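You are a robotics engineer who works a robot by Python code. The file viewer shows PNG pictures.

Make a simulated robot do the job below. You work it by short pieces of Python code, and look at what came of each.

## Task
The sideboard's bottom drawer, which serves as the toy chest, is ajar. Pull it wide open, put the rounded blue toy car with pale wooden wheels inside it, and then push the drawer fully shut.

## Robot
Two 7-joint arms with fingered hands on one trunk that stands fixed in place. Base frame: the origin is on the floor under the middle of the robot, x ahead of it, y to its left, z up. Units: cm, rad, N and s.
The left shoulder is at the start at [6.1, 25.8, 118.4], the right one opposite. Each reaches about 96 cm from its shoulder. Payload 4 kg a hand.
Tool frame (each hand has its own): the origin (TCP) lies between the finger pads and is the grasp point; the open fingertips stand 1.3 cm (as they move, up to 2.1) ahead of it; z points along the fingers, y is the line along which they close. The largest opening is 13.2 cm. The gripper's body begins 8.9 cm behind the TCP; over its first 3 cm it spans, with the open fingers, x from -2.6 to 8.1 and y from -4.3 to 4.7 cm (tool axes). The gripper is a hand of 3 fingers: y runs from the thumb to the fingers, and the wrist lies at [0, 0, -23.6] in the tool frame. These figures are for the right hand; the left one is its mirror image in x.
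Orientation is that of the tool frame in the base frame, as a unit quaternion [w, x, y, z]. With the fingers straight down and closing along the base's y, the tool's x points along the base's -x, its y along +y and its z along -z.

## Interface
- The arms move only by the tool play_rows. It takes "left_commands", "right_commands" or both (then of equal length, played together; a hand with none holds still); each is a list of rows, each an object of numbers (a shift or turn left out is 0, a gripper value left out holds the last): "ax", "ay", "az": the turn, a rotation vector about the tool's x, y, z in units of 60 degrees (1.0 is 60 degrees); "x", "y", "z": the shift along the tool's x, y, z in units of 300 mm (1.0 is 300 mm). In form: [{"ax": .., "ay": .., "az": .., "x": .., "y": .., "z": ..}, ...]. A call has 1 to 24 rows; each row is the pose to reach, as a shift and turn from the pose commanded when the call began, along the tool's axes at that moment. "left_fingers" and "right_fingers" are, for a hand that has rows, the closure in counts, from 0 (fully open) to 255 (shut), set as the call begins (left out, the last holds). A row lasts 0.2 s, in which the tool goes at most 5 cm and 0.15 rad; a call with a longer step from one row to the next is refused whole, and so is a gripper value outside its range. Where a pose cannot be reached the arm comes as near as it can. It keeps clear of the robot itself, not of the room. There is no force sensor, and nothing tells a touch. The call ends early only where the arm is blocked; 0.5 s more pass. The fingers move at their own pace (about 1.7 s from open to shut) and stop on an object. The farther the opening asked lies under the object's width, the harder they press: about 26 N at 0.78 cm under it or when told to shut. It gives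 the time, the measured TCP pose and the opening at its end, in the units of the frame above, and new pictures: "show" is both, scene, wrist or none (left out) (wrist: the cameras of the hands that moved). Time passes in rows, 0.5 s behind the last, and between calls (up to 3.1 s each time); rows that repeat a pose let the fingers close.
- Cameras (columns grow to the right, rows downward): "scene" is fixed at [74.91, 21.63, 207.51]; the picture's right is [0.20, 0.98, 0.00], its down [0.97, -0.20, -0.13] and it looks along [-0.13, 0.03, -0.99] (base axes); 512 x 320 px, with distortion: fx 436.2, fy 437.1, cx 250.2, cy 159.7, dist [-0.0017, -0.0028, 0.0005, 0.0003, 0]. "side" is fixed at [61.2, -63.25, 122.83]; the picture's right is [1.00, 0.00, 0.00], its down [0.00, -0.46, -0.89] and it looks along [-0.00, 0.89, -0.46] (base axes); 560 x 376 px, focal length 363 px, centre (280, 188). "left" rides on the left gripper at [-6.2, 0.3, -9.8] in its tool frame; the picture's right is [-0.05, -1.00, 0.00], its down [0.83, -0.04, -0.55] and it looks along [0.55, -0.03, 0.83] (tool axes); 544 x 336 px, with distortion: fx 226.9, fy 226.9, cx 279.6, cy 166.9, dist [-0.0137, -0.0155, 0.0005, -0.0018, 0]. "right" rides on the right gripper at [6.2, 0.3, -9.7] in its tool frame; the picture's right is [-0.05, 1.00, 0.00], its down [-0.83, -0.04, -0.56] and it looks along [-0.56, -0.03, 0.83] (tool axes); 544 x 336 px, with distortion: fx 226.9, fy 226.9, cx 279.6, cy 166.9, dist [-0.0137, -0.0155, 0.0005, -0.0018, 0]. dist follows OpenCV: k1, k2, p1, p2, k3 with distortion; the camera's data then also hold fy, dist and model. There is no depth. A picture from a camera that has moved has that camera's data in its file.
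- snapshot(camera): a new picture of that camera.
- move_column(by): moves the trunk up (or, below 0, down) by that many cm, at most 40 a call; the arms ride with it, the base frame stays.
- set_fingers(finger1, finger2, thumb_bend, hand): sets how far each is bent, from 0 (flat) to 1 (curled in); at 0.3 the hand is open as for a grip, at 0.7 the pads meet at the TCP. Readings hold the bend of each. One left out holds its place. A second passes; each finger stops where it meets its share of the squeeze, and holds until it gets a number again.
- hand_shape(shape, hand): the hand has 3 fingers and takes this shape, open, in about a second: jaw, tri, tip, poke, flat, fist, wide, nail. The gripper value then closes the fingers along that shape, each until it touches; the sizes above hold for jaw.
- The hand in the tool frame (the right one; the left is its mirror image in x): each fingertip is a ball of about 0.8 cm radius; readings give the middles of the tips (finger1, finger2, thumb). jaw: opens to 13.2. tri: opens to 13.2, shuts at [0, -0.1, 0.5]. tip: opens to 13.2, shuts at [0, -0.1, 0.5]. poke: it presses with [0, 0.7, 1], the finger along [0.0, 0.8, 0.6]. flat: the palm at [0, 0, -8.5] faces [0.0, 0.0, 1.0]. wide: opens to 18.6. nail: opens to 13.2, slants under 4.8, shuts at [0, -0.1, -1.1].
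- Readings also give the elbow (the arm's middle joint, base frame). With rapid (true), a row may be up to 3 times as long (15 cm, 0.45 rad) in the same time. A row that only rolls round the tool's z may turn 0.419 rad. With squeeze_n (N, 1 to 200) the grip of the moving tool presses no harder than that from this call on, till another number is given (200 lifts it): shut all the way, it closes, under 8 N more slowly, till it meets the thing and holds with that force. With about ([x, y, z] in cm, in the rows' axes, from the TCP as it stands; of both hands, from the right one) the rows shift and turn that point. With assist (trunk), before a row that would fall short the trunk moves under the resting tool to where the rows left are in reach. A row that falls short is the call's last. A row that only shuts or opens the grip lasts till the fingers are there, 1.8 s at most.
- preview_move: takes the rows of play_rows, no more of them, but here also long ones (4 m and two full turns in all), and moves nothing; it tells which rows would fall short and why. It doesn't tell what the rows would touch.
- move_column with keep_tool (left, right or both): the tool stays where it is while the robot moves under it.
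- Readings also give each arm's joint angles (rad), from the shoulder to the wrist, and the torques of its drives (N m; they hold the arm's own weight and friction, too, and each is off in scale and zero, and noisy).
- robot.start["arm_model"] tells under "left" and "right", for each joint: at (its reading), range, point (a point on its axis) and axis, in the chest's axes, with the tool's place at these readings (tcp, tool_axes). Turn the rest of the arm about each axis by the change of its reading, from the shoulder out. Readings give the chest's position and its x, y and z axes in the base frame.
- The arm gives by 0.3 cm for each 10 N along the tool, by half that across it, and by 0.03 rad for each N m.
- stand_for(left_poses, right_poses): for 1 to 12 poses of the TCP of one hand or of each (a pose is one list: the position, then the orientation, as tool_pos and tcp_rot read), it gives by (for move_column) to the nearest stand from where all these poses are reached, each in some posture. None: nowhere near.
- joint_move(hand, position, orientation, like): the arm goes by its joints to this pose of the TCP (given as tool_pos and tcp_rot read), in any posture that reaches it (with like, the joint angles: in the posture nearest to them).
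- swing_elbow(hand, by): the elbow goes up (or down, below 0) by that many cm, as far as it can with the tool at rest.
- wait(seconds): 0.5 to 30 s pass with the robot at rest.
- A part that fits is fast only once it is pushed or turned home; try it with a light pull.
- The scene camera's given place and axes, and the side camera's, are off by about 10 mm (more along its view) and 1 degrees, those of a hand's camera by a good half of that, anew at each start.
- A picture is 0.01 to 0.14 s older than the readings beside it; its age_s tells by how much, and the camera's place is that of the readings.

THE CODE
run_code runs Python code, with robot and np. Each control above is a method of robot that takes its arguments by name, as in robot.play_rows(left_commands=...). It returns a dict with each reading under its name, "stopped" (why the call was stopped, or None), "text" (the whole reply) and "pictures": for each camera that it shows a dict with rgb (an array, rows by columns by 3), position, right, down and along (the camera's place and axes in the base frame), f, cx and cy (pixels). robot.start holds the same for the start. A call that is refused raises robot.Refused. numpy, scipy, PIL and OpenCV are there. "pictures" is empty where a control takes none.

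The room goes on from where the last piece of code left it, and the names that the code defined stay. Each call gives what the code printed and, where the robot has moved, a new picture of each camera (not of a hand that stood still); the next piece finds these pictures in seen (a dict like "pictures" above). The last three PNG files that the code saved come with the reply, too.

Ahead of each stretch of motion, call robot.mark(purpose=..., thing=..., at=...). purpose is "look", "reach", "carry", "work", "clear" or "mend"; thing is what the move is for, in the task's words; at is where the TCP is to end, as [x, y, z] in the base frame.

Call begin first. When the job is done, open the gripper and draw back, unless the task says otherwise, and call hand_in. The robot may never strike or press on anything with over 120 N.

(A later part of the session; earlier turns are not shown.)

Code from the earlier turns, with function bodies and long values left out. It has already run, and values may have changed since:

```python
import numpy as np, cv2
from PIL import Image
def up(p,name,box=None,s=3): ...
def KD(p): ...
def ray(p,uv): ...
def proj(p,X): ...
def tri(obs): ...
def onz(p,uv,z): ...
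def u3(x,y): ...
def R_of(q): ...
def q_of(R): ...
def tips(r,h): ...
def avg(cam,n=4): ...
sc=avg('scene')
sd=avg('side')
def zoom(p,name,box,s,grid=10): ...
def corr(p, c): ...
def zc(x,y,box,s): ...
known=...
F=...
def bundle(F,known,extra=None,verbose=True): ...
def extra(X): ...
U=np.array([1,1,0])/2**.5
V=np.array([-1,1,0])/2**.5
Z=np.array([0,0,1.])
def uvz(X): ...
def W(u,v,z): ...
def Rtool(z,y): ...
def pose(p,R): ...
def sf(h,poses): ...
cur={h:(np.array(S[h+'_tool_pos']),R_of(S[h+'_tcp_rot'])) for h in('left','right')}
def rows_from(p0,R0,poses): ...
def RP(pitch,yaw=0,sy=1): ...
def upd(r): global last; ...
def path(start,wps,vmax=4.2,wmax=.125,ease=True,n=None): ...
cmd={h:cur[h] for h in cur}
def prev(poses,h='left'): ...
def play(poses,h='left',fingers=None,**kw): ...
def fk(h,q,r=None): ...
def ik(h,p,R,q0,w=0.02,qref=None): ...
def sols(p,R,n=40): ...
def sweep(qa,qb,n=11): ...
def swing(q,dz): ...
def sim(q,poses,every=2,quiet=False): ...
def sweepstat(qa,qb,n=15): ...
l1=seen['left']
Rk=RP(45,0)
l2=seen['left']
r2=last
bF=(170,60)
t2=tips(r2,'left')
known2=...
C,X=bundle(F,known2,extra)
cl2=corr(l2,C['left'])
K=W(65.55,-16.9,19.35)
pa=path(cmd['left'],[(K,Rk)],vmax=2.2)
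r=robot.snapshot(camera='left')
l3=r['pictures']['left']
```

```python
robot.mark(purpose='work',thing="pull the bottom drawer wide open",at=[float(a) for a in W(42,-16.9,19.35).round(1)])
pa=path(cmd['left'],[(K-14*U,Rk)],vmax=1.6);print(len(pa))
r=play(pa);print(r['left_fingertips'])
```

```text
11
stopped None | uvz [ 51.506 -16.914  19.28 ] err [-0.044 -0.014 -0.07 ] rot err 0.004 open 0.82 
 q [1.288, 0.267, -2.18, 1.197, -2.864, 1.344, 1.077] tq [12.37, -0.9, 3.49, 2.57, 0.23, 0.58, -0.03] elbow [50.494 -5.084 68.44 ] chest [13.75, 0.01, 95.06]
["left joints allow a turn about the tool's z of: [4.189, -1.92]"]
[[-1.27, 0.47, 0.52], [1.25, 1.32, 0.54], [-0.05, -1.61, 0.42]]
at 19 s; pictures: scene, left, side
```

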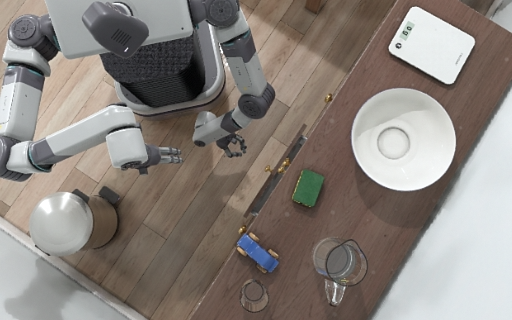

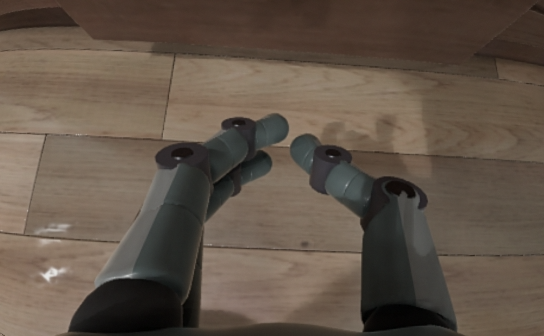

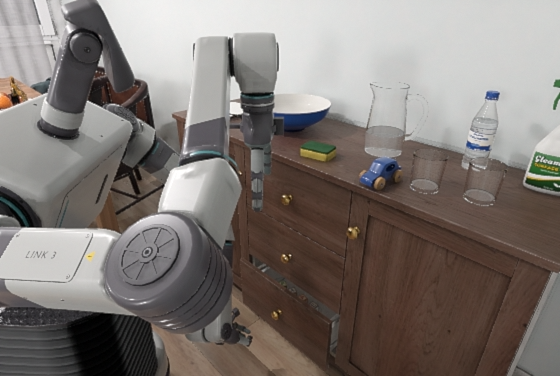

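```python
print(last['text'])
sdn=avg('side');l4=avg('left',2)
im=np.hstack([sd['rgb'][240:376,230:360],sdn['rgb'][240:376,230:360]])
Image.fromarray(im).resize((im.shape[1]*6,im.shape[0]*6),Image.BICUBIC).save('a.png')
up(l4,'b.png')
def cen(p,box):
    a=p['rgb'][box[1]:box[3],box[0]:box[2]].astype(float);w=np.clip(a[...,1]-a[...,2]-22,0,None);yy,xx=np.mgrid[box[1]:box[3],box[0]:box[2]]
    return np.array([(w*xx).sum(),(w*yy).sum()])/w.sum()
print(cen(sd,(266,305,288,324)),cen(sdn,(266,305,288,324)))
```

```text
time_s: 19.0
left_tool_pos: [48.38, 24.46, 19.28]
left_tcp_rot: [0.354, -0.353, 0.853, 0.148]
left_opening: 0.82
left_shape: jaw
left_bend: [0.71, 0.67, 0.66]
left_fingertips: [[-1.27, 0.47, 0.52], [1.25, 1.32, 0.54], [-0.05, -1.61, 0.42]]
left_joint angles: [1.288, 0.267, -2.18, 1.197, -2.864, 1.344, 1.077]
left_joint torques: [12.37, -0.9, 3.49, 2.57, 0.23, 0.58, -0.03]
left_elbow: [39.3, 32.11, 68.44]
right_tool_pos: [56.47, -0.65, 90.74]
right_tcp_rot: [0.0, 0.0, 1.0, 0.0]
right_opening: 13.19
right_shape: jaw
right_bend: [0.3, 0.3, 0.3]
right_fingertips: [[1.19, 7.41, 0.5], [-1.24, 7.38, 0.42], [-0.01, -7.48, 0.43]]
right_joint angles: [2.175, 0.344, -1.094, 1.911, 1.852, -2.011, 0.084]
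right_joint torques: [14.74, -2.35, 7.96, -1.61, -0.95, -0.27, 0.37]
right_elbow: [49.25, -34.53, 97.9]
left joints allow a turn about the tool's z of: [4.189, -1.92]
trunk travel left (down, up): [-1.8, 44.4]
chest position: [13.75, 0.01, 95.06]
chest axes: [[0.875, -0.0001, -0.484], [0.0, 1.0, -0.0002], [0.484, 0.0002, 0.875]]
[275.163 314.135] [275.223 314.148]
at 19 s; pictures: a.png, b.png
```

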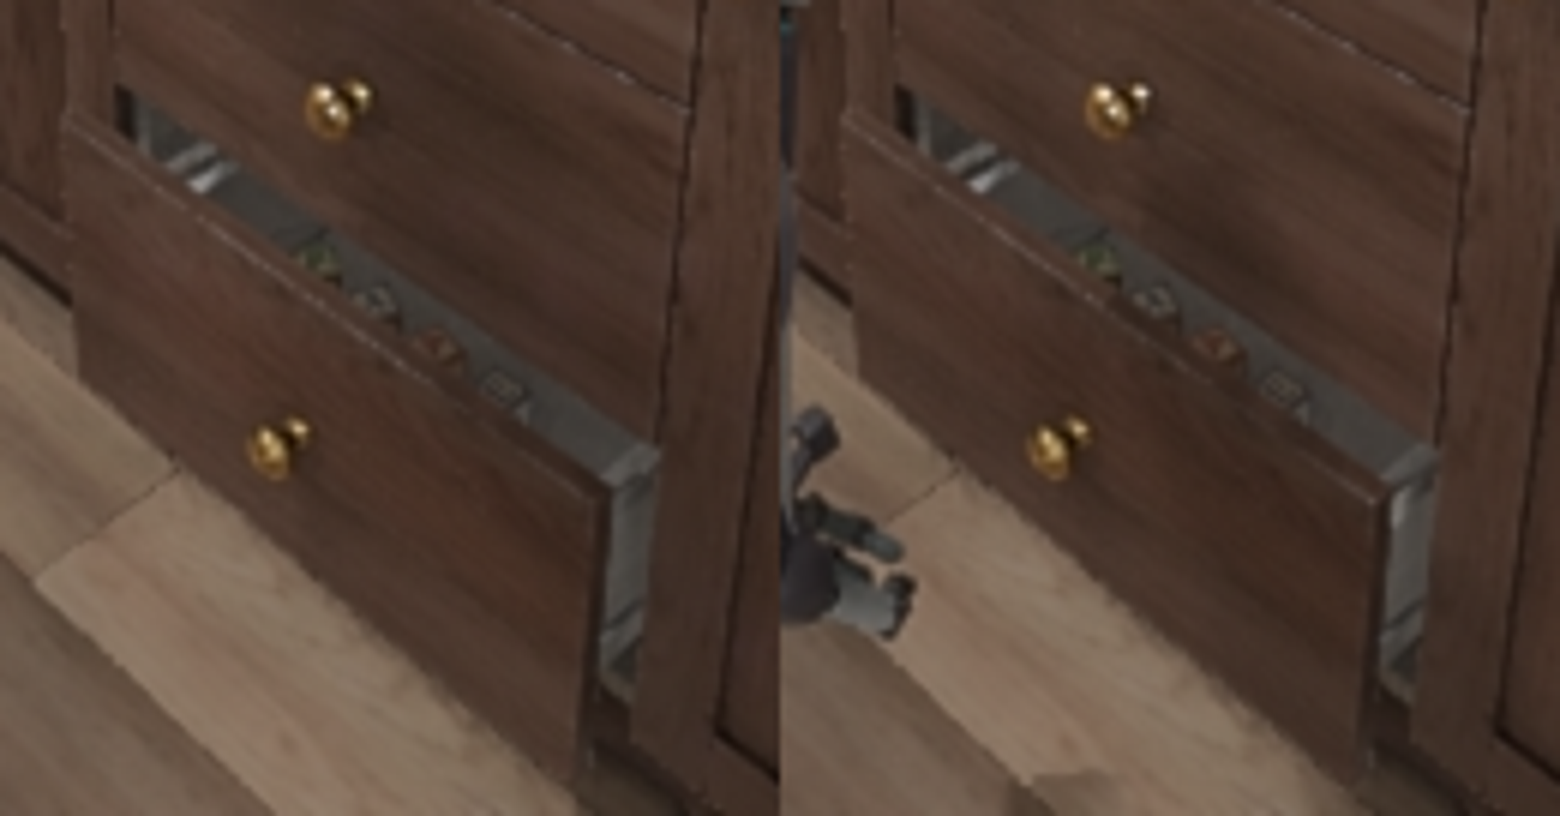

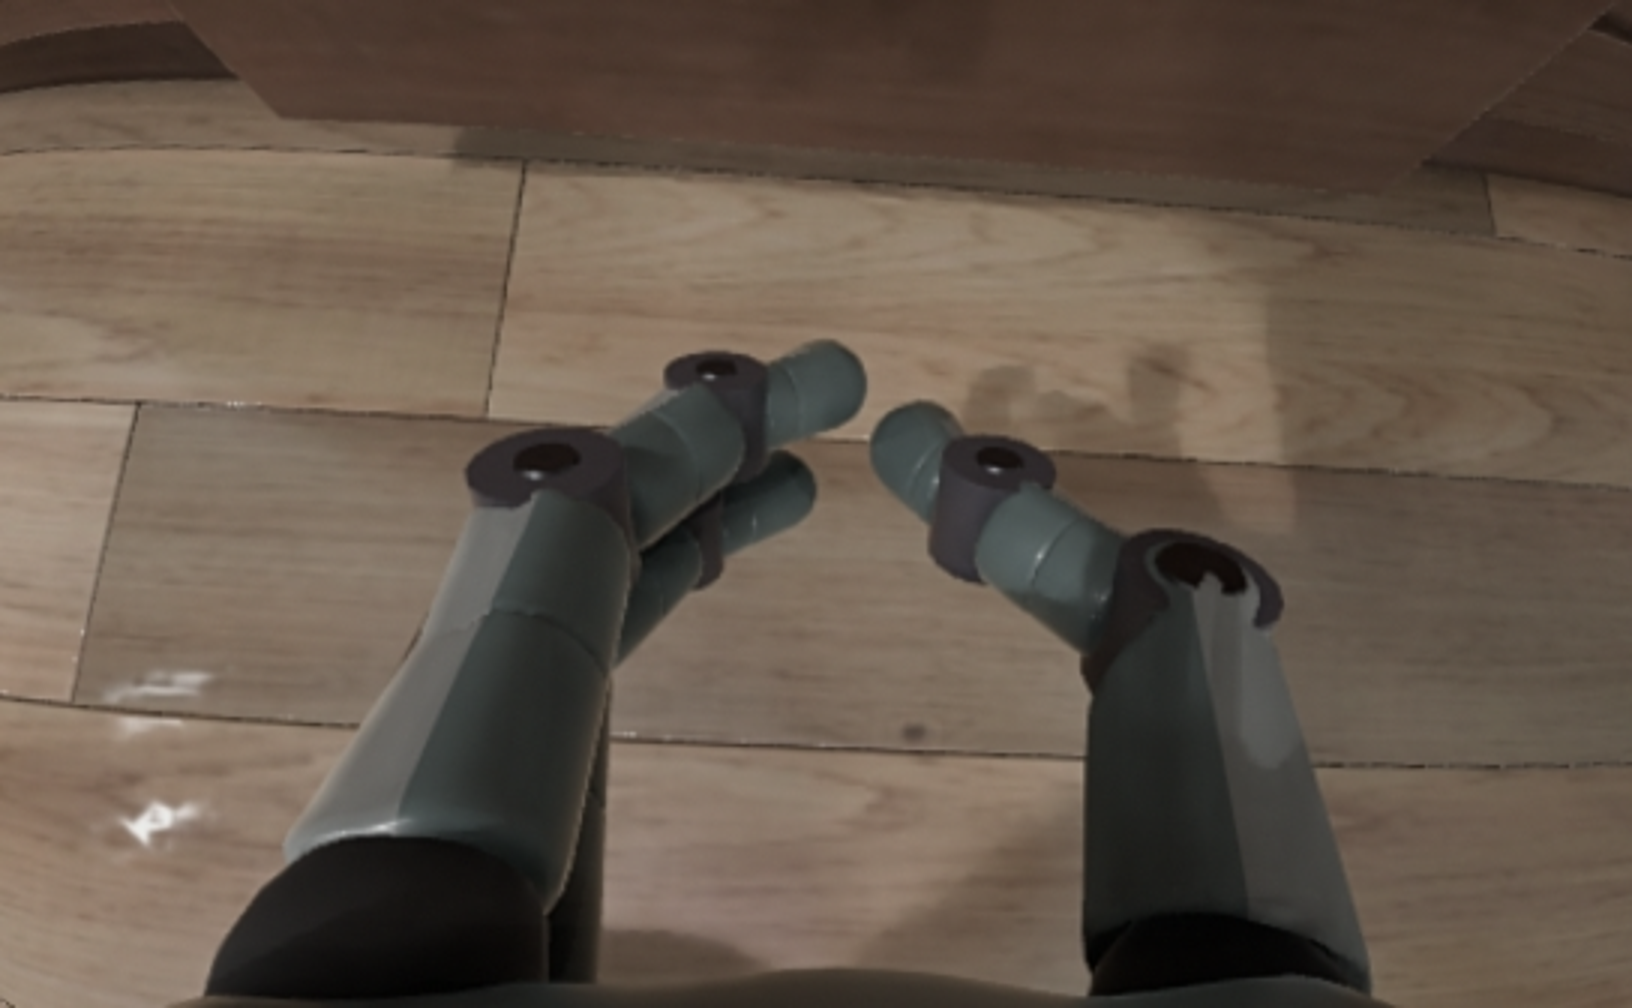

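```python
bG=(170,80);t3=np.array([[66.632,-13.707,19.682],[64.939,-14.661,18.068],[65.694,-19.479,18.936]])@np.array([U,V,Z]);t4=tips(last,'left')
known3=known2+[('left',l3,zc(303,268,bG,6),t3[0],2),('left',l3,zc(432,488,bG,6),t3[1],2),('left',l3,zc(928,412,bG,6),t3[2],2),
 ('left',l4,u3(824,382),t4[0],2),('left',l4,u3(780,488),t4[1],2),('left',l4,u3(912,443),t4[2],2)]
F['knob_bot']=F['knob_bot'][:5]+[('left',l3,zc(670,474,bG,6))]
F['ros']=F['ros'][:3]+[('left',l3,zc(680,243,bG,6))]
F['spot']=F['spot'][:2]+[('left',l3,zc(362,349,bG,6))]
F['front_BL']=[('left',l4,u3(277,117)),('left',l1,(197,46)),('left',l2,(107,124))]
F['front_BR']=[('left',l4,u3(1383,192)),('left',l1,(391,62))]
C,X=bundle(F,known3,extra,verbose=True)
for n in('knob_bot','ros','spot','knob_mid','front_TL','front_TR','front_BL','front_BR'): print(n,uvz(X[n]))
csc,csd=corr(sc,C['scene']),corr(sd,C['side'])
for pitch,yaw in[(20,0),(25,0),(30,0),(25,8),(30,8)]:
    R2=RP(pitch,yaw);K2=W(65.6,-16.9,19.3)
    pa=path(cmd['left'],[(K2-4*R2[:,2],R2)],vmax=8,wmax=.4)
    us=(60,55,50,47,45,43,41,39,37)
    full=pa+[(K2,R2)]+[(W(u,-16.9,19.3),R2) for u in us]
    print(pitch,yaw,dict(zip(range(len(pa)+2,30),us)),prev(full)[:170])
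```

```text
scene [ 1.15   0.249 -0.701 -0.014  0.001 -0.004]
side [-0.005 -0.111 -0.522 -0.002 -0.005 -0.   ]
right [-0.146  0.22   0.68  -0.002 -0.005 -0.001]
left [ 0.018  0.533 -0.989 -0.004  0.004 -0.003]
knob_bot [58.12  34.085 18.705] [[0.1, 0.0], [0.1, 0.4], [-0.1, -0.2], [-0.2, -0.3], [0.8, -0.2], [-0.3, 0.2]]
knob_mid [61.763 37.555 42.727] [[0.1, -0.0], [0.1, -0.1], [-0.2, -0.0]]
knob_top [61.767 37.553 66.254] [[0.4, 0.1], [-0.3, 0.1], [0.1, -0.1]]
knob_R [80.17  19.257 65.913] [[-0.1, -0.3], [0.5, 0.2], [0.1, -0.1]]
knob_L [43.212 56.063 65.902] [[0.8, -1.6], [-1.2, -0.0], [0.7, -1.3]]
front_TL [43.988 51.999 30.712] [[-0.2, 0.1], [-0.1, -0.4]]
front_TR [75.866 19.98  30.759] [[0.2, -0.3], [0.2, 0.3]]
button [35.567 76.436 81.838] [[-0.1, 0.8], [0.2, 0.0], [-0.1, 0.4]]
cornerL [13.686 87.861 79.673] [[0.4, 0.1], [0.0, 0.2]]
fl1 [19.573 42.327 -0.015] [[-0.2, 0.2], [0.5, -0.5], [0.3, 1.1]]
fl2 [29.009 51.733  0.003] [[-0.6, -0.2], [-0.2, 0.1], [-0.6, -0.5]]
fl3 [41.596 40.259 -0.011] [[-0.3, 0.5], [-0.3, -0.5]]
glass1 [97.247 19.479 80.365] [[0.2, 0.1], [-0.6, 0.3], [-0.2, 0.7]]
ros [59.775 35.736 18.754] [[-0.4, -0.2], [0.5, -0.4], [0.4, 0.2], [-0.3, 0.4]]
spot [57.126 38.746 14.107] [[-0.0, 0.3], [0.8, 0.1], [-0.5, -0.2]]
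front_BL [43.676 51.918  7.463] [[-0.1, -0.2], [-0.4, 1.4], [0.4, -0.2]]
front_BR [74.766 19.685  8.175] [[-0.2, -0.2], [0.4, 0.6]]
[[-0.7, -0.0], [-0.5, 0.5], [1.3, -0.7], [-0.3, 0.3], [0.2, -0.1], [0.4, -0.5], [-0.3, -0.1], [-0.5, 0.2], [0.0, 0.2], [1.6, -0.4], [-0.7, -1.7], [-0.1, 2.8], [-4.8, -3.2], [-1.4, -2.6], [-3.7, 0.5], [1.1, -0.9], [3.2, -0.7], [-0.1, -1.5], [2.4, 1.7], [-0.2, 2.4], [0.2, 3.5], [-2.7, -1.6], [-3.8, 1.3], [3.8, 0.8]]
knob_bot [ 65.199 -16.995  18.705]
ros [ 67.536 -16.998  18.754]
spot [ 67.791 -12.997  14.107]
knob_mid [ 70.229 -17.118  42.727]
front_TL [67.873  5.665 30.712]
front_TR [ 67.774 -39.517  30.759]
front_BL [67.595  5.828  7.463]
front_BR [ 66.787 -38.948   8.175]
20 0 {5: 60, 6: 55, 7: 50, 8: 47, 9: 45, 10: 43, 11: 41, 12: 39, 13: 37} left hand would fall short: row 7, 8, 9, 10, 11, 12, 13 (row 7: the arm would meet the robot's body; short by 1.7 cm and 0.0 rad; no clear posture reaches the last pose f
25 0 {5: 60, 6: 55, 7: 50, 8: 47, 9: 45, 10: 43, 11: 41, 12: 39, 13: 37} left hand would fall short: row 8, 9, 10, 11, 12, 13 (row 8: the arm would meet the robot's body; short by 2.4 cm and 0.0 rad; no clear posture reaches the last pose from
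30 0 {5: 60, 6: 55, 7: 50, 8: 47, 9: 45, 10: 43, 11: 41, 12: 39, 13: 37} left hand would fall short: row 11, 12, 13 (row 11: the arm would meet the robot's body; short by 0.4 cm and 0.0 rad; no clear posture reaches the last pose from here; it
25 8 {5: 60, 6: 55, 7: 50, 8: 47, 9: 45, 10: 43, 11: 41, 12: 39, 13: 37} left hand would fall short: row 9, 10, 11, 12, 13 (row 9: the arm would meet the robot's body; short by 2.0 cm and 0.0 rad; no clear posture reaches the last pose from he
30 8 {5: 60, 6: 55, 7: 50, 8: 47, 9: 45, 10: 43, 11: 41, 12: 39, 13: 37} left hand would fall short: row 12, 13 (row 12: the arm would meet the robot's body; short by 0.8 cm and 0.0 rad; no clear posture reaches the last pose from here; it doe
at 19 s; pictures: scene, side
```

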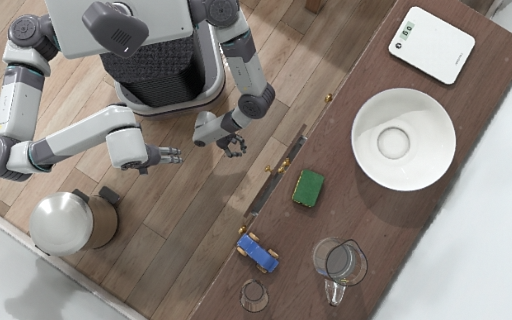

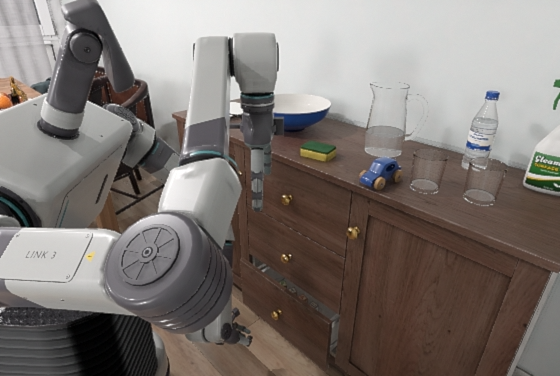

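```python
R2=RP(25,6);mid=W(66.03,-17.0,18.95);K2=mid-0.5*R2[:,2]
print(uvz(K2),[uvz(K2+R2@np.array(t)) for t in([-1.2,3.3,.5],[1.2,3.3,.5],[0,-3.4,.4],[-1.2,1.3,.5],[1.2,2.2,.5],[0,-2.1,.4])])
robot.mark(purpose='mend',thing="grip the bottom drawer's knob anew, behind its head",at=[float(a) for a in K2.round(1)])
pa=path(cmd['left'],[(K2-5*R2[:,2],R2),(K2,R2)],vmax=2.2,wmax=.07);print(len(pa),prev(pa))
r=play(pa,fingers=155);print(r['left_fingertips'],uvz(tips(r,'left')))
```

```text
[ 65.579 -17.047  19.161] [array([ 66.189, -13.665,  20.038]), array([ 65.181, -13.771,  17.862]), array([ 66.295, -20.391,  18.992]), array([ 66.398, -15.654,  20.038]), array([ 65.296, -14.865,  17.862]), array([ 66.159, -19.098,  18.992])]
10 every row is in reach
stopped None | uvz [ 65.513 -17.091  19.25 ] err [-0.066 -0.043  0.089] rot err 0.006 open 5.14 
 q [1.171, 0.07, -2.227, 0.538, -2.878, 1.262, 1.077] tq [13.66, -1.27, 1.05, -1.33, -0.04, 0.77, 0.05] elbow [43.572 -7.396 65.44 ] chest [13.79, 0.09, 95.01]
["left joints allow a turn about the tool's z of: [4.014, -1.92]"]
[[-1.24, 3.44, 0.53], [1.18, 3.38, 0.46], [0.02, -3.55, 0.39]] [[ 66.175 -13.569  20.151]
 [ 65.096 -13.735  17.989]
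 [ 66.207 -20.589  19.064]]
at 22 s; pictures: scene, left, side
```

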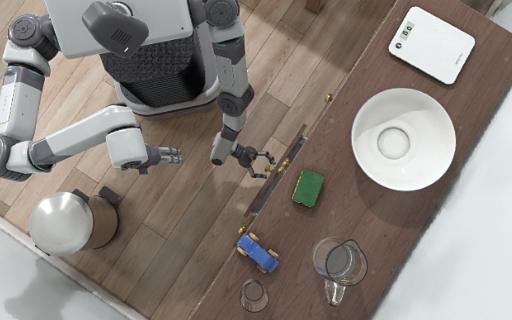

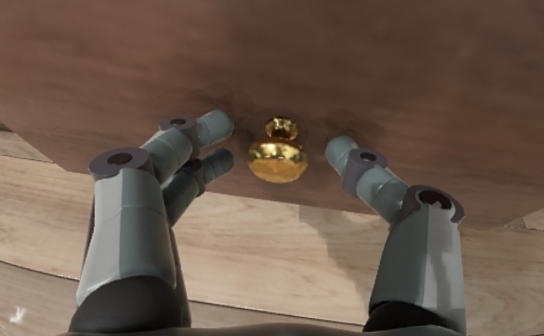

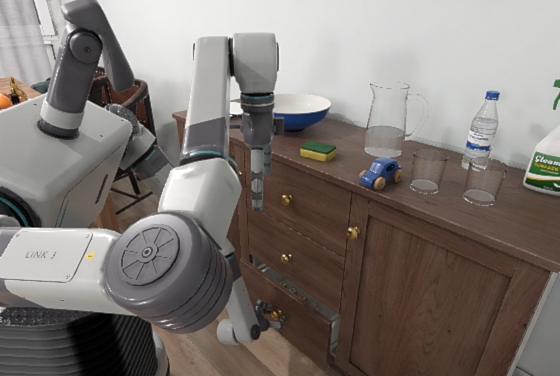

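```python
l5=seen['left'];print(proj(corr(l5,C['left']),[X['knob_bot'],X['ros']]))
r=play([(K2,R2)],fingers=255);print(r['left_fingertips'],r['left_bend'],uvz(tips(r,'left')))
l6=robot.snapshot(camera='left')['pictures']['left'];zoom(l6,'a.png',(170,80,400,210),6)
```

```text
[[276.509 158.849]
 [281.475 127.116]]
stopped None | uvz [ 65.521 -17.041  19.26 ] err [-0.059  0.006  0.099] rot err 0.004 open 2.56 
 q [1.171, 0.07, -2.227, 0.539, -2.878, 1.262, 1.077] tq [13.48, -2.26, 1.25, -0.81, -0.3, 0.58, 0.01] elbow [43.572 -7.396 65.44 ] chest [13.79, 0.09, 95.01]
["left joints allow a turn about the tool's z of: [4.014, -1.92]"]
[[-1.23, 1.7, 0.64], [1.25, 2.24, 0.65], [-0.07, -2.47, 0.42]] [0.64, 0.6, 0.61] [[ 66.444 -15.241  20.108]
 [ 65.356 -14.804  17.857]
 [ 66.177 -19.457  19.141]]
at 24 s; pictures: scene, left, side, a.png
```

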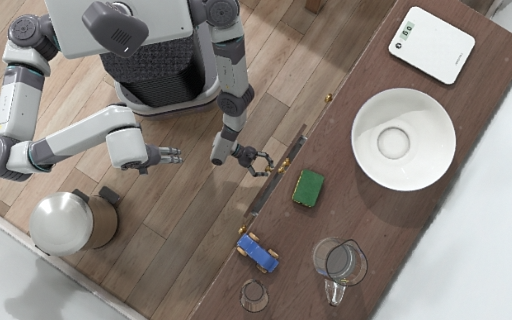

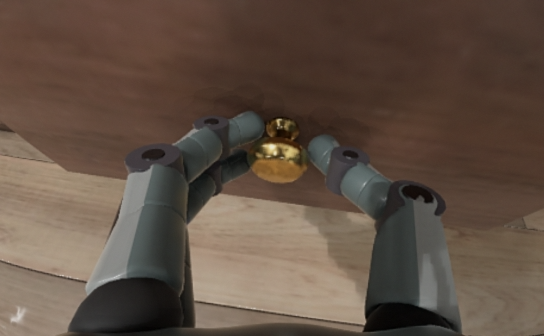

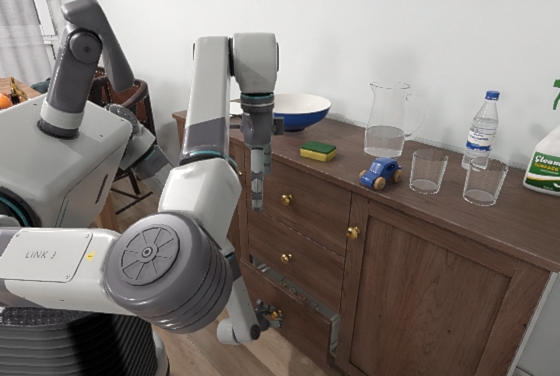

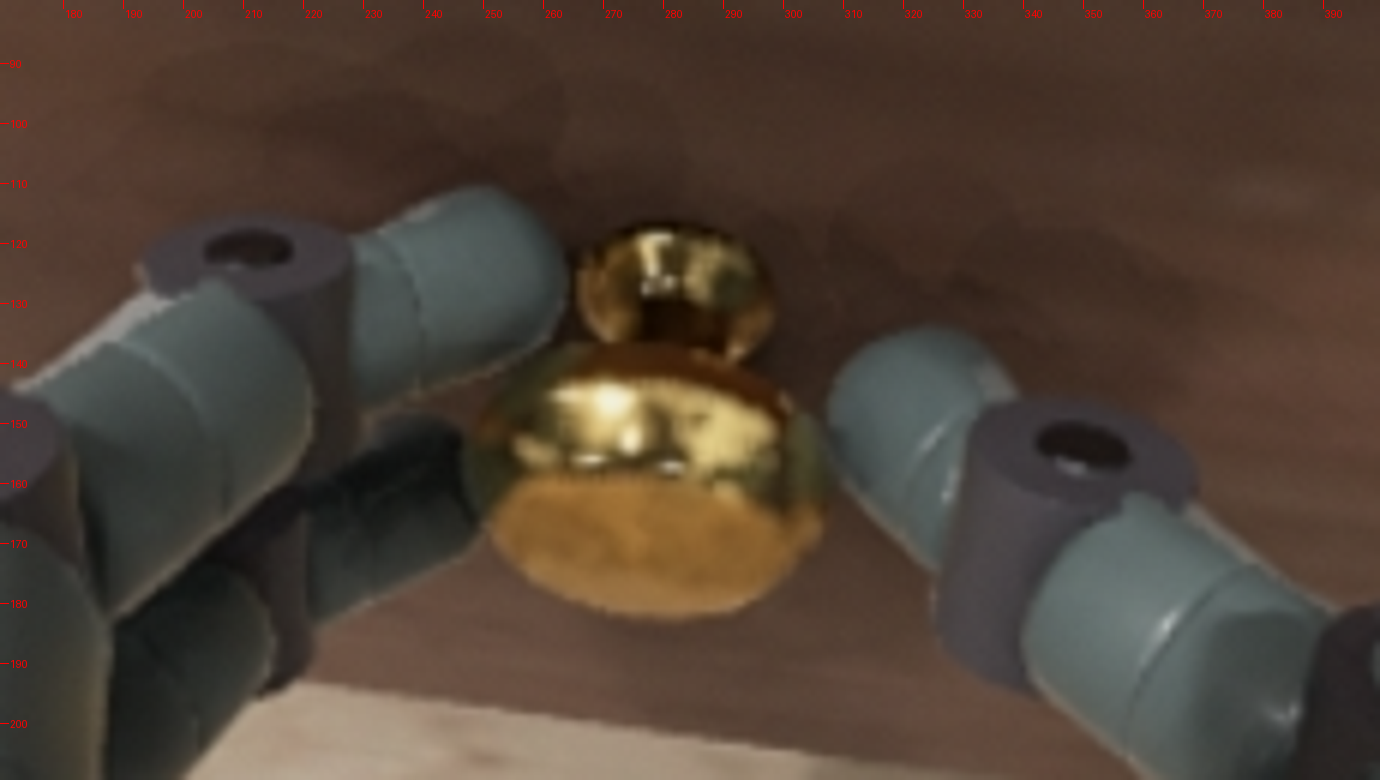

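```python
robot.mark(purpose='work',thing="pull the bottom drawer wide open",at=[float(a) for a in W(42,-17,19.2).round(1)])
pa=[(K2-s*U,R2) for s in(.2,.6,1.2,1.9,2.6,3.3,3.8,4)]
r=play(pa);print(r['left_fingertips'],r['left_bend'])
```

```text
stopped None | uvz [ 62.261 -17.006  19.44 ] err [0.681 0.041 0.279] rot err 0.008 open 2.15 
 q [1.169, 0.061, -2.239, 0.613, -2.873, 1.347, 1.108] tq [7.94, -9.19, 2.9, 4.55, 0.87, -0.68, 0.02] elbow [43.494 -7.658 65.69 ] chest [13.78, 0.1, 95.01]
["left joints allow a turn about the tool's z of: [4.014, -1.92]"]
[[-1.19, 1.33, 0.74], [1.22, 2.1, 0.44], [-0.03, -2.19, 0.43]] [0.67, 0.62, 0.61]
at 26 s; pictures: scene, left, side
```

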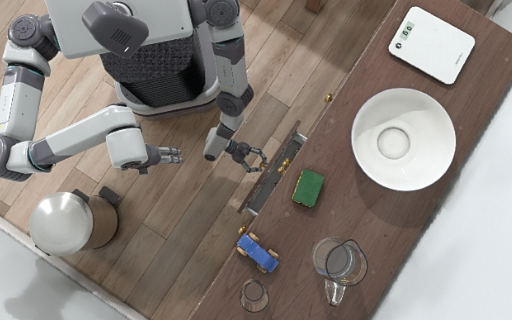

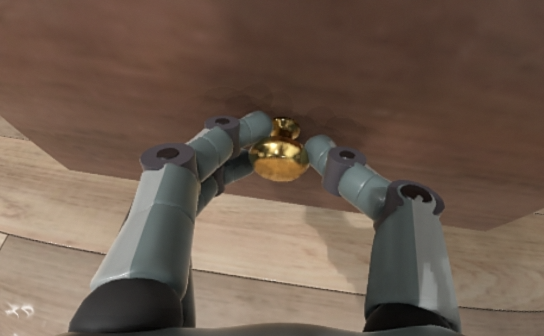

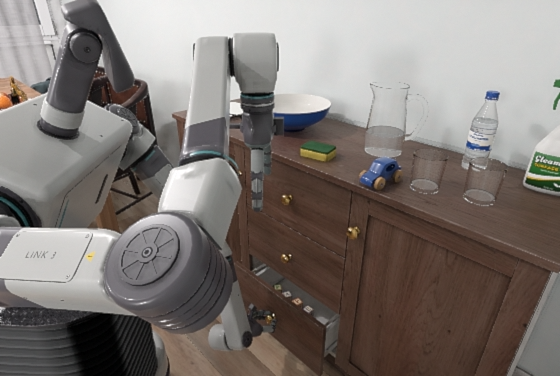

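```python
def PK(u,pitch,yaw=6):
    R=RP(pitch,yaw);return (W(u,-17.0,18.95)-0.5*R[:,2],R)
pa=path(cmd['left'],[PK(50,29)],vmax=1.1);print(len(pa),prev(pa+[PK(47,31),PK(44,34),PK(42,36),PK(40,39),PK(38,42),PK(36,45)]))
r=play(pa);print(r['left_fingertips'],r['left_bend'])
```

```text
13 every row is in reach
stopped None | uvz [ 50.311 -17.006  19.36 ] err [0.746 0.04  0.168] rot err 0.014 open 2.12 
 q [1.14, 0.007, -2.25, 0.812, -2.843, 1.538, 1.175] tq [4.3, -10.15, 3.53, 6.54, 1.43, -0.47, 0.06] elbow [41.663 -8.316 65.13 ] chest [13.77, 0.07, 95.01]
["left joints allow a turn about the tool's z of: [4.189, -1.745]"]
[[-1.22, 1.18, 0.59], [1.22, 2.1, 0.44], [-0.03, -2.19, 0.43]] [0.67, 0.62, 0.61]
at 29 s; pictures: scene, left, side
```

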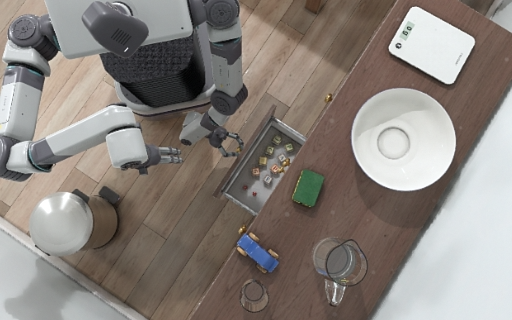

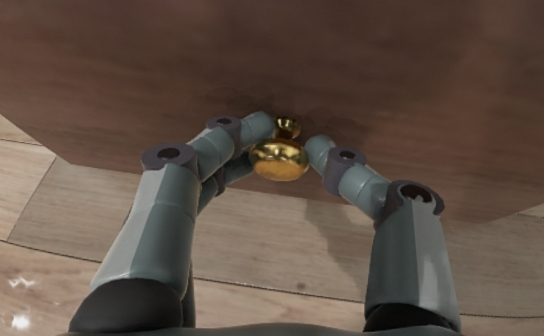

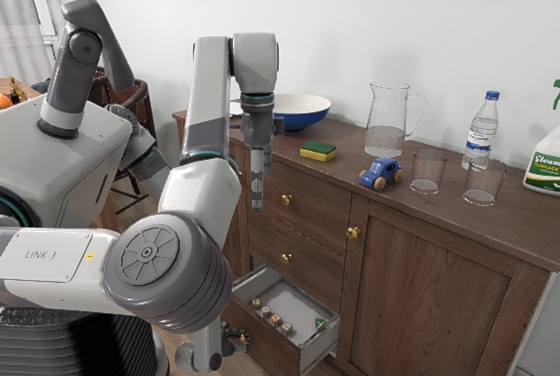

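```python
sdn=avg('side');scn=avg('scene')
zoom(sdn,'a.png',(215,250,355,376),9);zoom(scn,'b.png',(205,100,320,225),9)
```

```text
at 29 s; pictures: a.png, b.png
```

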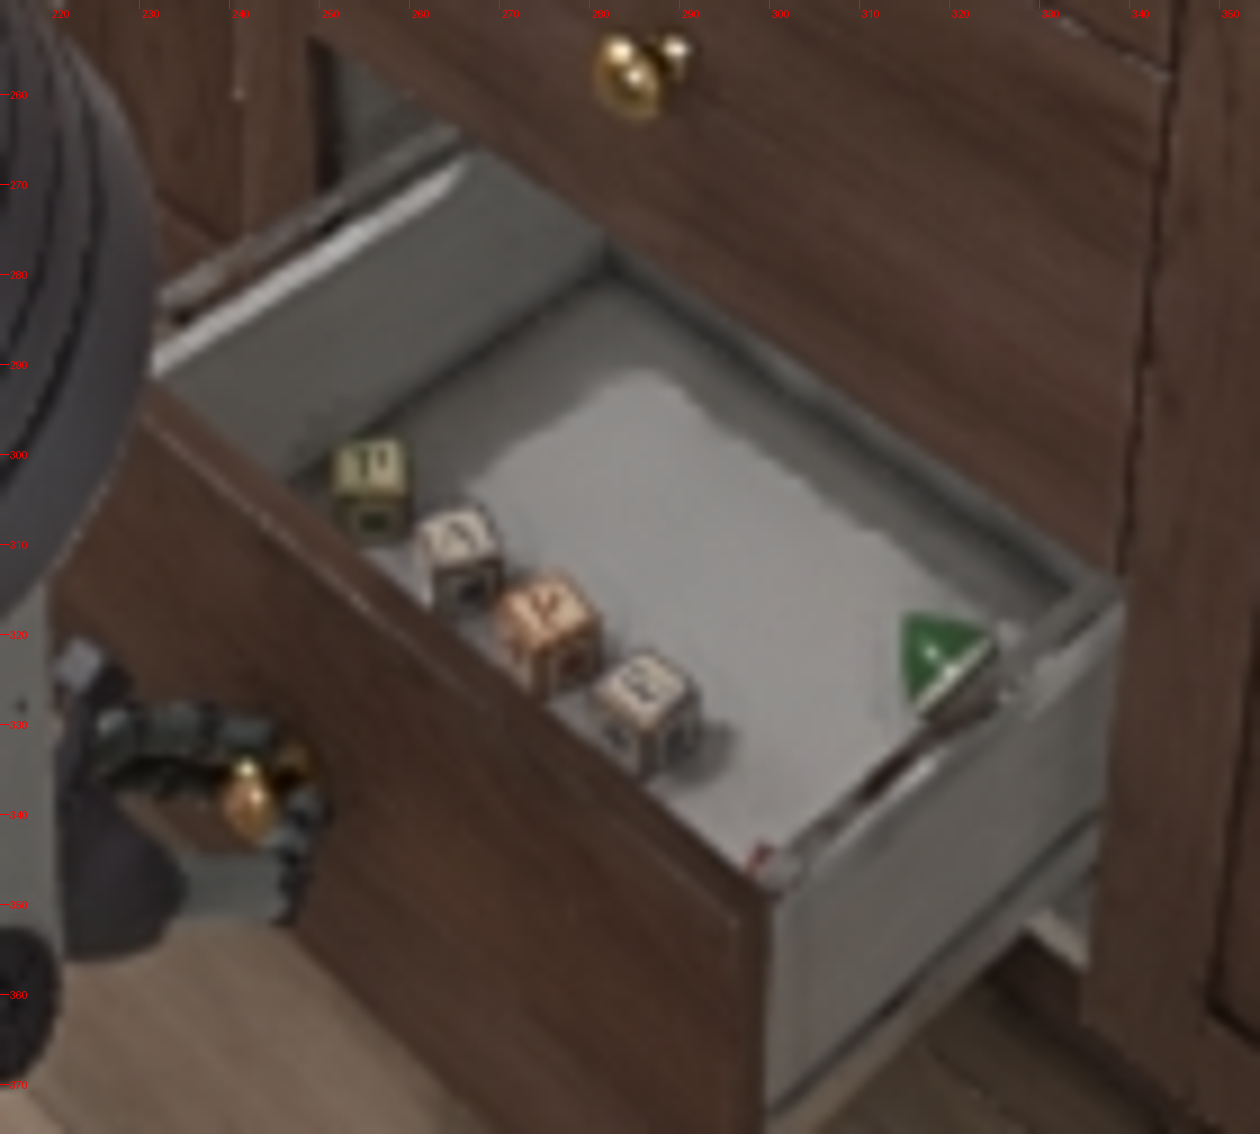

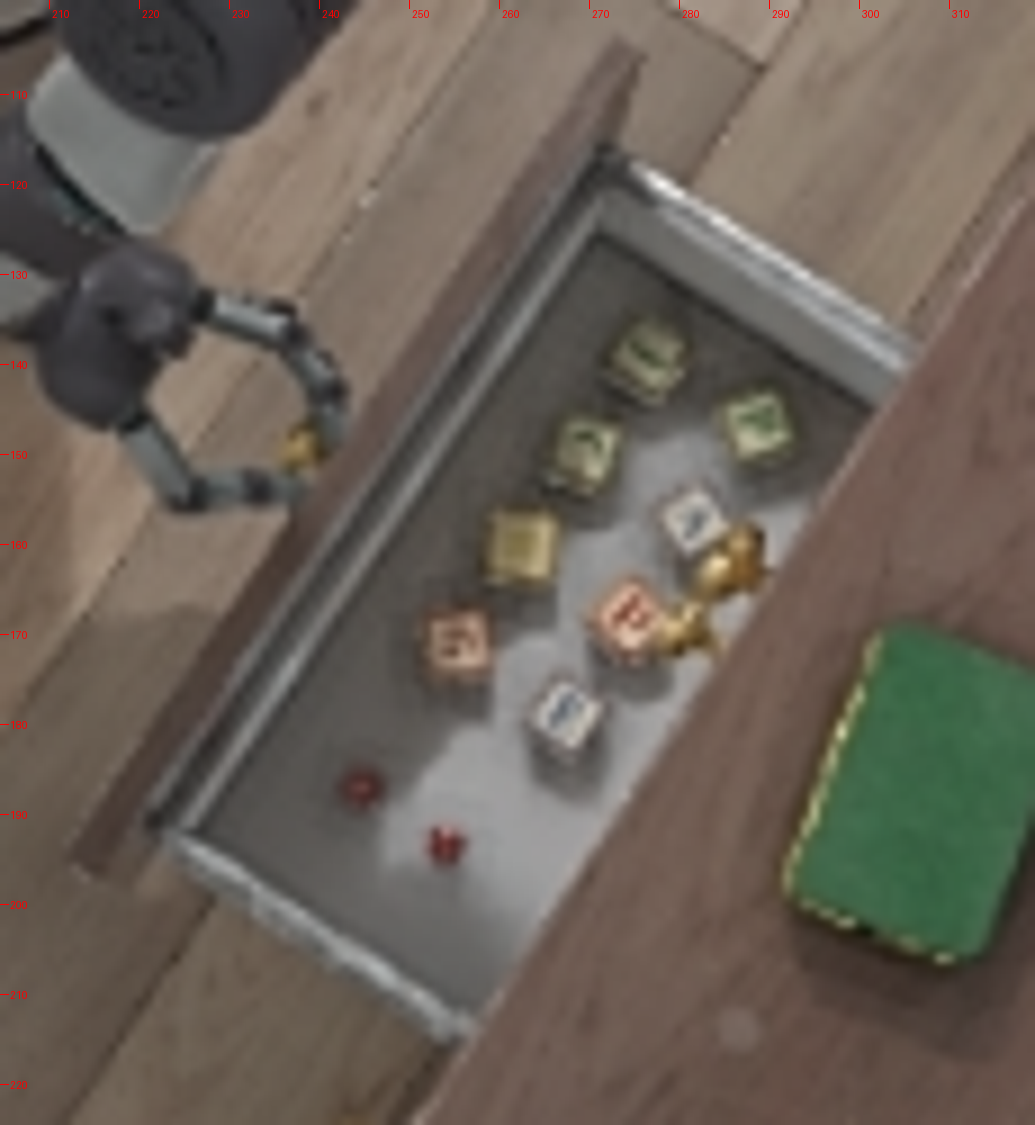

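```python
bS=(215,250);bT=(205,100)
for nm,a,b in[('blk1',(757,425),(371,460)),('blk2',(692,517),(458,533)),('blk3',(628,614),(547,605)),('blk4',(564,712),(646,682)),('die',(447,846),(761,858))]:
    x,e=tri([(csc,zc(*a,bT,9)),(csd,zc(*b,bS,9))]);print(nm,uvz(x),e)
for z in(10,11,12):
    print(z,'backL',uvz(onz(csd,zc(608,262,bS,9),z)),'back',uvz(onz(csd,zc(1060,600,bS,9),z)),'leftwall',uvz(onz(csd,zc(400,410,bS,9),z)),uvz(onz(csc,zc(850,400,bT,9),z)),'frontL',uvz(onz(csc,zc(598,232,bT,9),z)),'frontR',uvz(onz(csc,zc(195,830,bT,9),z)),'green',uvz(onz(csd,zc(940,660,bS,9),z+1.5)))
print(tri([(csc,zc(640,180,bT,9)),(csd,zc(160,358,bS,9))]))
```

```text
blk1 [67.843 -3.051 14.195] [0.029 0.029]
blk2 [67.741 -8.792 14.019] [0.097 0.097]
blk3 [ 67.698 -14.583  14.087] [0.041 0.041]
blk4 [ 67.746 -20.447  14.097] [0.084 0.084]
die [ 66.326 -28.817  11.891] [0.24 0.24]
10 backL [87.974  2.073 10.   ] back [ 86.81  -27.717  10.   ] leftwall [73.623  1.725 10.   ] [71.088  1.377 10.   ] frontL [55.59   1.548 10.   ] frontR [ 55.419 -35.274  10.   ] green [ 79.318 -26.966  11.5  ]
11 backL [87.182  1.275 11.   ] back [ 86.027 -28.252  11.   ] leftwall [72.957  0.93  11.   ] [71.08   1.181 11.   ] frontL [55.66   1.352 11.   ] frontR [ 55.49  -35.284  11.   ] green [ 78.592 -27.516  12.5  ]
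12 backL [86.389  0.476 12.   ] back [ 85.245 -28.788  12.   ] leftwall [72.291  0.135 12.   ] [71.071  0.986 12.   ] frontL [55.729  1.156 12.   ] frontR [ 55.561 -35.294  12.   ] green [ 77.866 -28.065  13.5  ]
(array([40.332, 41.548, 24.529]), array([1.424, 1.424]))
at 29 s; pictures: none, as the robot has not moved
```

```python
pit=lambda u: np.interp(u,[36,38,40,42,44,47,50],[44,41,38,35,33,31,29])
u=50
for step in(2.5,2,2,2,2):
    un=u-step
    pa=[PK(a,pit(a)) for a in u-step*np.array([.3,.7,1])]
    r=play(pa);u=un
    lag=(cur['left'][0]-pa[-1][0])@U;print('u',u,'lag',lag,r['left_fingertips'])
    if lag>1.0 or r['stopped'] or r['left_opening']<1.5 or r['left_opening']>2.6: break
```

```text
stopped None | uvz [ 47.857 -16.971  19.4  ] err [0.785 0.074 0.195] rot err 0.017 open 2.13 
 q [1.134, 0.0, -2.246, 0.852, -2.833, 1.559, 1.187] tq [5.32, -9.48, 3.65, 6.95, 1.49, -0.85, -0.03] elbow [41.422 -8.287 64.68 ] chest [13.77, 0.07, 95.01]
["left joints allow a turn about the tool's z of: [4.189, -1.745]"]
u 47.5 lag 0.7847055311376986 [[-1.16, 1.07, 0.65], [1.22, 2.1, 0.44], [-0.03, -2.19, 0.43]]
stopped None | uvz [ 45.771 -16.992  19.29 ] err [0.693 0.053 0.075] rot err 0.015 open 2.15 
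 q [1.127, -0.01, -2.243, 0.88, -2.827, 1.574, 1.194] tq [4.6, -10.22, 3.88, 7.46, 1.34, -1.03, 0.07] elbow [41.019 -8.591 64.46 ] chest [13.75, 0.06, 95.02]
["left joints allow a turn about the tool's z of: [4.189, -1.745]"]
u 45.5 lag 0.6927231461817 [[-1.16, 1.07, 0.65], [1.22, 2.1, 0.44], [0.0, -2.15, 0.29]]
stopped None | uvz [ 43.643 -17.013  19.33 ] err [0.557 0.031 0.104] rot err 0.015 open 2.13 
 q [1.119, -0.023, -2.236, 0.899, -2.819, 1.587, 1.204] tq [5.35, -11.31, 4.51, 7.85, 1.08, -1.39, 0.07] elbow [40.461 -8.358 64.66 ] chest [13.75, 0.06, 95.02]
["left joints allow a turn about the tool's z of: [4.189, -1.745]"]
u 43.5 lag 0.5572893889752044 [[-1.23, 1.05, 0.64], [1.22, 2.2, 0.49], [0.0, -2.15, 0.29]]
stopped None | uvz [ 41.861 -17.126  19.3  ] err [ 0.764 -0.084  0.058] rot err 0.013 open 2.12 
 q [1.121, -0.023, -2.229, 0.942, -2.805, 1.59, 1.21] tq [4.05, -11.3, 4.46, 7.39, 1.35, -1.26, 0.03] elbow [40.616 -8.485 64.55 ] chest [13.75, 0.05, 95.02]
["left joints allow a turn about the tool's z of: [4.189, -1.745]"]
u 41.5 lag 0.7642854936313224 [[-1.18, 0.92, 0.58], [1.22, 2.2, 0.49], [0.0, -2.15, 0.29]]
stopped None | uvz [ 39.739 -16.886  19.28 ] err [0.627 0.155 0.017] rot err 0.019 open 2.12 
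 q [1.124, -0.019, -2.22, 0.988, -2.796, 1.587, 1.222] tq [4.25, -11.19, 4.41, 9.0, 1.26, -1.55, -0.05] elbow [40.666 -8.62  65.11 ] chest [13.74, 0.06, 95.02]
["left joints allow a turn about the tool's z of: [3.316, -1.571]"]
u 39.5 lag 0.6272071998308937 [[-1.18, 0.88, 0.53], [1.22, 2.2, 0.49], [0.0, -2.15, 0.29]]
at 34 s; pictures: scene, left, side
```

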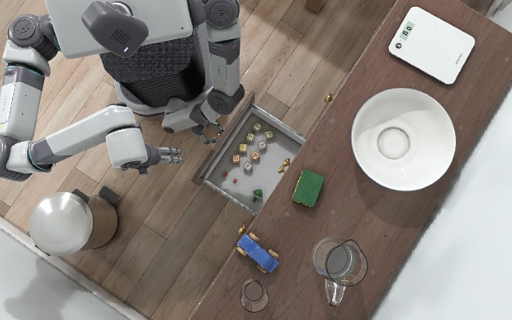

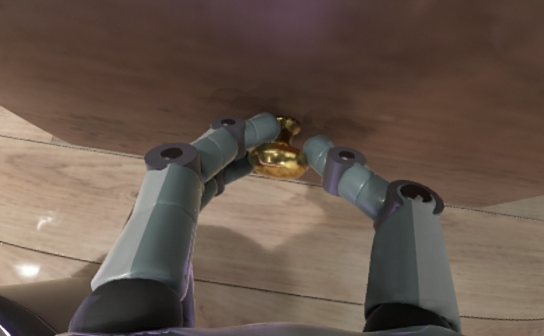

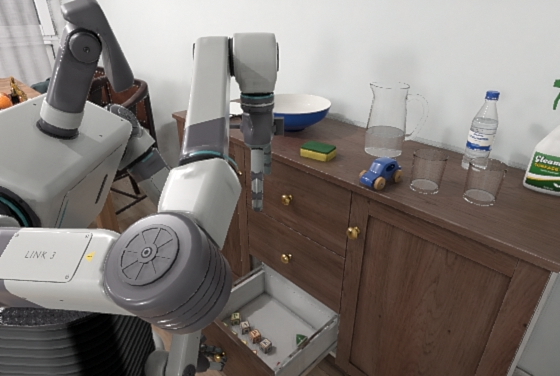

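```python
for step in(1.5,1.3,1.2):
    un=u-step
    pa=[PK(a,pit(a)) for a in u-step*np.array([.5,1])]
    t=prev(pa)
    if not t.startswith('every'): print(t);break
    r=play(pa);u=un
    lag=(cur['left'][0]-pa[-1][0])@U;print('u',u,'lag',lag,r['left_fingertips'])
    if lag>1.0 or r['stopped'] or r['left_opening']<1.7 or r['left_opening']>2.4: break
```

```text
stopped None | uvz [ 39.64  -17.084  19.32 ] err [ 2.016 -0.044  0.042] rot err 0.032 open 2.03 
 q [1.136, -0.005, -2.218, 1.018, -2.789, 1.574, 1.215] tq [-6.63, -21.39, 6.75, 18.36, 3.79, -5.24, 0.09] elbow [41.429 -8.605 65.04 ] chest [13.78, 0.11, 95.03]
["left joints allow a turn about the tool's z of: [2.967, -1.571]"]
u 38.0 lag 2.0156937544057296 [[-1.13, 0.88, 0.62], [1.18, 2.16, 0.62], [-0.04, -2.17, 0.36]]
at 35 s; pictures: scene, side
```

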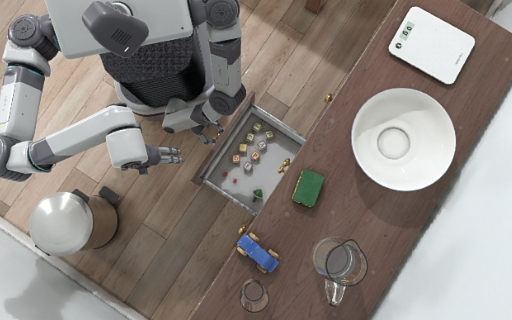

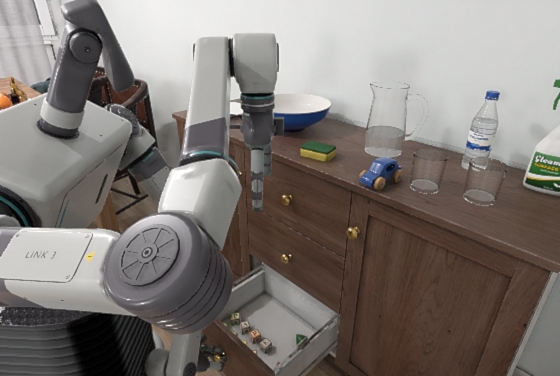

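```python
robot.mark(purpose='clear',thing="the bottom drawer's knob",at=[float(a) for a in W(37,-17,23).round(1)])
r=play([PK(39.2,40),PK(39.9,39)])
r=play([PK(39.9,39)],fingers=150);print(r['left_fingertips'])
Rc=RP(55,-6.5);G=W(77.6,-45.35,83.6)
wp=[(W(37.3,-17,22.5),RP(42,5)),(W(38,-17,36),RP(55,0)),(W(52,-20,58),RP(62,-5)),(W(62,-26,85),RP(58,-6)),(W(67,-37,95),Rc),(G-11*Rc[:,2],Rc)]
pa=path(cmd['left'],wp,vmax=5.5,wmax=.2);print(len(pa),prev(pa+[(G,Rc)]))
q,_=sim(np.array(last['left_joint angles']),pa+[(G,Rc)],1)
```

```text
stopped None | uvz [ 39.732 -17.02   19.43 ] err [0.219 0.021 0.165] rot err 0.01 open 2.03 
 q [1.136, -0.003, -2.222, 1.018, -2.793, 1.576, 1.223] tq [5.65, -7.2, 3.56, 5.68, 1.22, -0.27, -0.03] elbow [41.359 -8.818 65.06 ] chest [13.63, 0.03, 95.06]
["left joints allow a turn about the tool's z of: [3.316, -1.571]"]
stopped None | uvz [ 39.548 -17.048  19.15 ] err [ 0.035 -0.008 -0.115] rot err 0.005 open 5.48 
 q [1.131, -0.009, -2.218, 1.009, -2.789, 1.573, 1.22] tq [9.19, -5.37, 2.93, 3.51, 0.31, 0.71, -0.05] elbow [41.373 -8.704 65.11 ] chest [13.64, 0.06, 95.07]
["left joints allow a turn about the tool's z of: [3.316, -1.571]"]
[[-1.19, 3.59, 0.46], [1.19, 3.5, 0.56], [0.0, -3.68, 0.34]]
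20 every row is in reach
   0 [ 38. -17.  21.] [ 1.16  0.01 -2.22  1.11 -2.77  1.61  1.23] 0.0 elb [42. -9. 65.] wr [ 20. -19.  36.]
   1 [ 37. -17.  25.] [ 1.29  0.1  -2.21  1.39 -2.72  1.66  1.24] 0.0 elb [47. -9. 68.] wr [ 21. -18.  42.]
   2 [ 38. -17.  31.] [ 1.43  0.21 -2.2   1.67 -2.67  1.67  1.22] 0.0 elb [52. -9. 72.] wr [ 23. -17.  49.]
   3 [ 38. -17.  36.] [ 1.55  0.31 -2.18  1.89 -2.61  1.68  1.19] 0.0 elb [55. -8. 75.] wr [ 25. -17.  56.]
   4 [ 40. -17.  41.] [ 1.67  0.41 -2.15  2.05 -2.54  1.68  1.14] 0.0 elb [58. -6. 79.] wr [ 27. -17.  61.]
   5 [ 43. -18.  46.] [ 1.81  0.53 -2.12  2.17 -2.47  1.63  1.05] 0.0 elb [61. -4. 84.] wr [ 31. -17.  66.]
   6 [ 46. -18.  50.] [ 1.94  0.66 -2.1   2.24 -2.39  1.57  0.92] 0.0 elb [63. -0. 88.] wr [ 35. -18.  70.]
   7 [ 50. -19.  54.] [ 2.06  0.78 -2.07  2.27 -2.3   1.53  0.77] 0.0 elb [64.  3. 92.] wr [ 38. -18.  75.]
   8 [ 52. -20.  59.] [ 2.17  0.88 -2.02  2.29 -2.19  1.52  0.64] 0.0 elb [64.  6. 94.] wr [ 41. -19.  79.]
   9 [ 54. -21.  63.] [ 2.26  0.94 -1.96  2.29 -2.08  1.55  0.52] 0.0 elb [64.  9. 97.] wr [ 43. -20.  84.]
   10 [ 56. -22.  68.] [ 2.35  0.98 -1.9   2.27 -1.98  1.59  0.42] 0.0 elb [64. 10. 98.] wr [ 45. -21.  89.]
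   11 [ 58. -23.  74.] [ 2.43  1.   -1.84  2.23 -1.89  1.64  0.32] 0.0 elb [ 63.  11. 100.] wr [ 46. -21.  94.]
   12 [ 59. -24.  79.] [ 2.5   1.   -1.79  2.16 -1.82  1.69  0.22] 0.0 elb [ 63.  12. 102.] wr [ 47. -22.  99.]
   13 [ 61. -25.  83.] [ 2.56  0.97 -1.75  2.06 -1.77  1.73  0.13] 0.0 elb [ 62.  11. 103.] wr [ 49. -24. 103.]
   14 [ 63. -28.  88.] [ 2.6   0.9  -1.72  1.93 -1.75  1.76  0.04] 0.0 elb [ 62.   9. 105.] wr [ 50. -26. 108.]
   15 [ 65. -31.  92.] [ 2.62  0.8  -1.7   1.78 -1.74  1.78 -0.03] 0.0 elb [ 61.   6. 107.] wr [ 51. -30. 111.]
   16 [ 66. -35.  95.] [ 2.63  0.68 -1.69  1.59 -1.75  1.77 -0.1 ] 0.0 elb [ 61.   2. 108.] wr [ 53. -34. 114.]
   17 [ 69. -40.  95.] [ 2.59  0.56 -1.7   1.39 -1.78  1.72 -0.17] 0.0 elb [ 60.  -2. 108.] wr [ 55. -38. 114.]
   18 [ 70. -43.  93.] [ 2.55  0.48 -1.71  1.24 -1.8   1.67 -0.22] 0.0 elb [ 59.  -5. 108.] wr [ 57. -42. 113.]
   19 [ 71. -45.  93.] [ 2.53  0.44 -1.72  1.18 -1.81  1.65 -0.24] 0.0 elb [ 59.  -6. 107.] wr [ 58. -43. 112.]
   20 [ 78. -45.  84.] [ 2.39  0.46 -1.77  1.09 -1.88  1.48 -0.28] 0.0 elb [ 60.  -7. 103.] wr [ 64. -44. 103.]
at 38 s; pictures: scene, left, side
```

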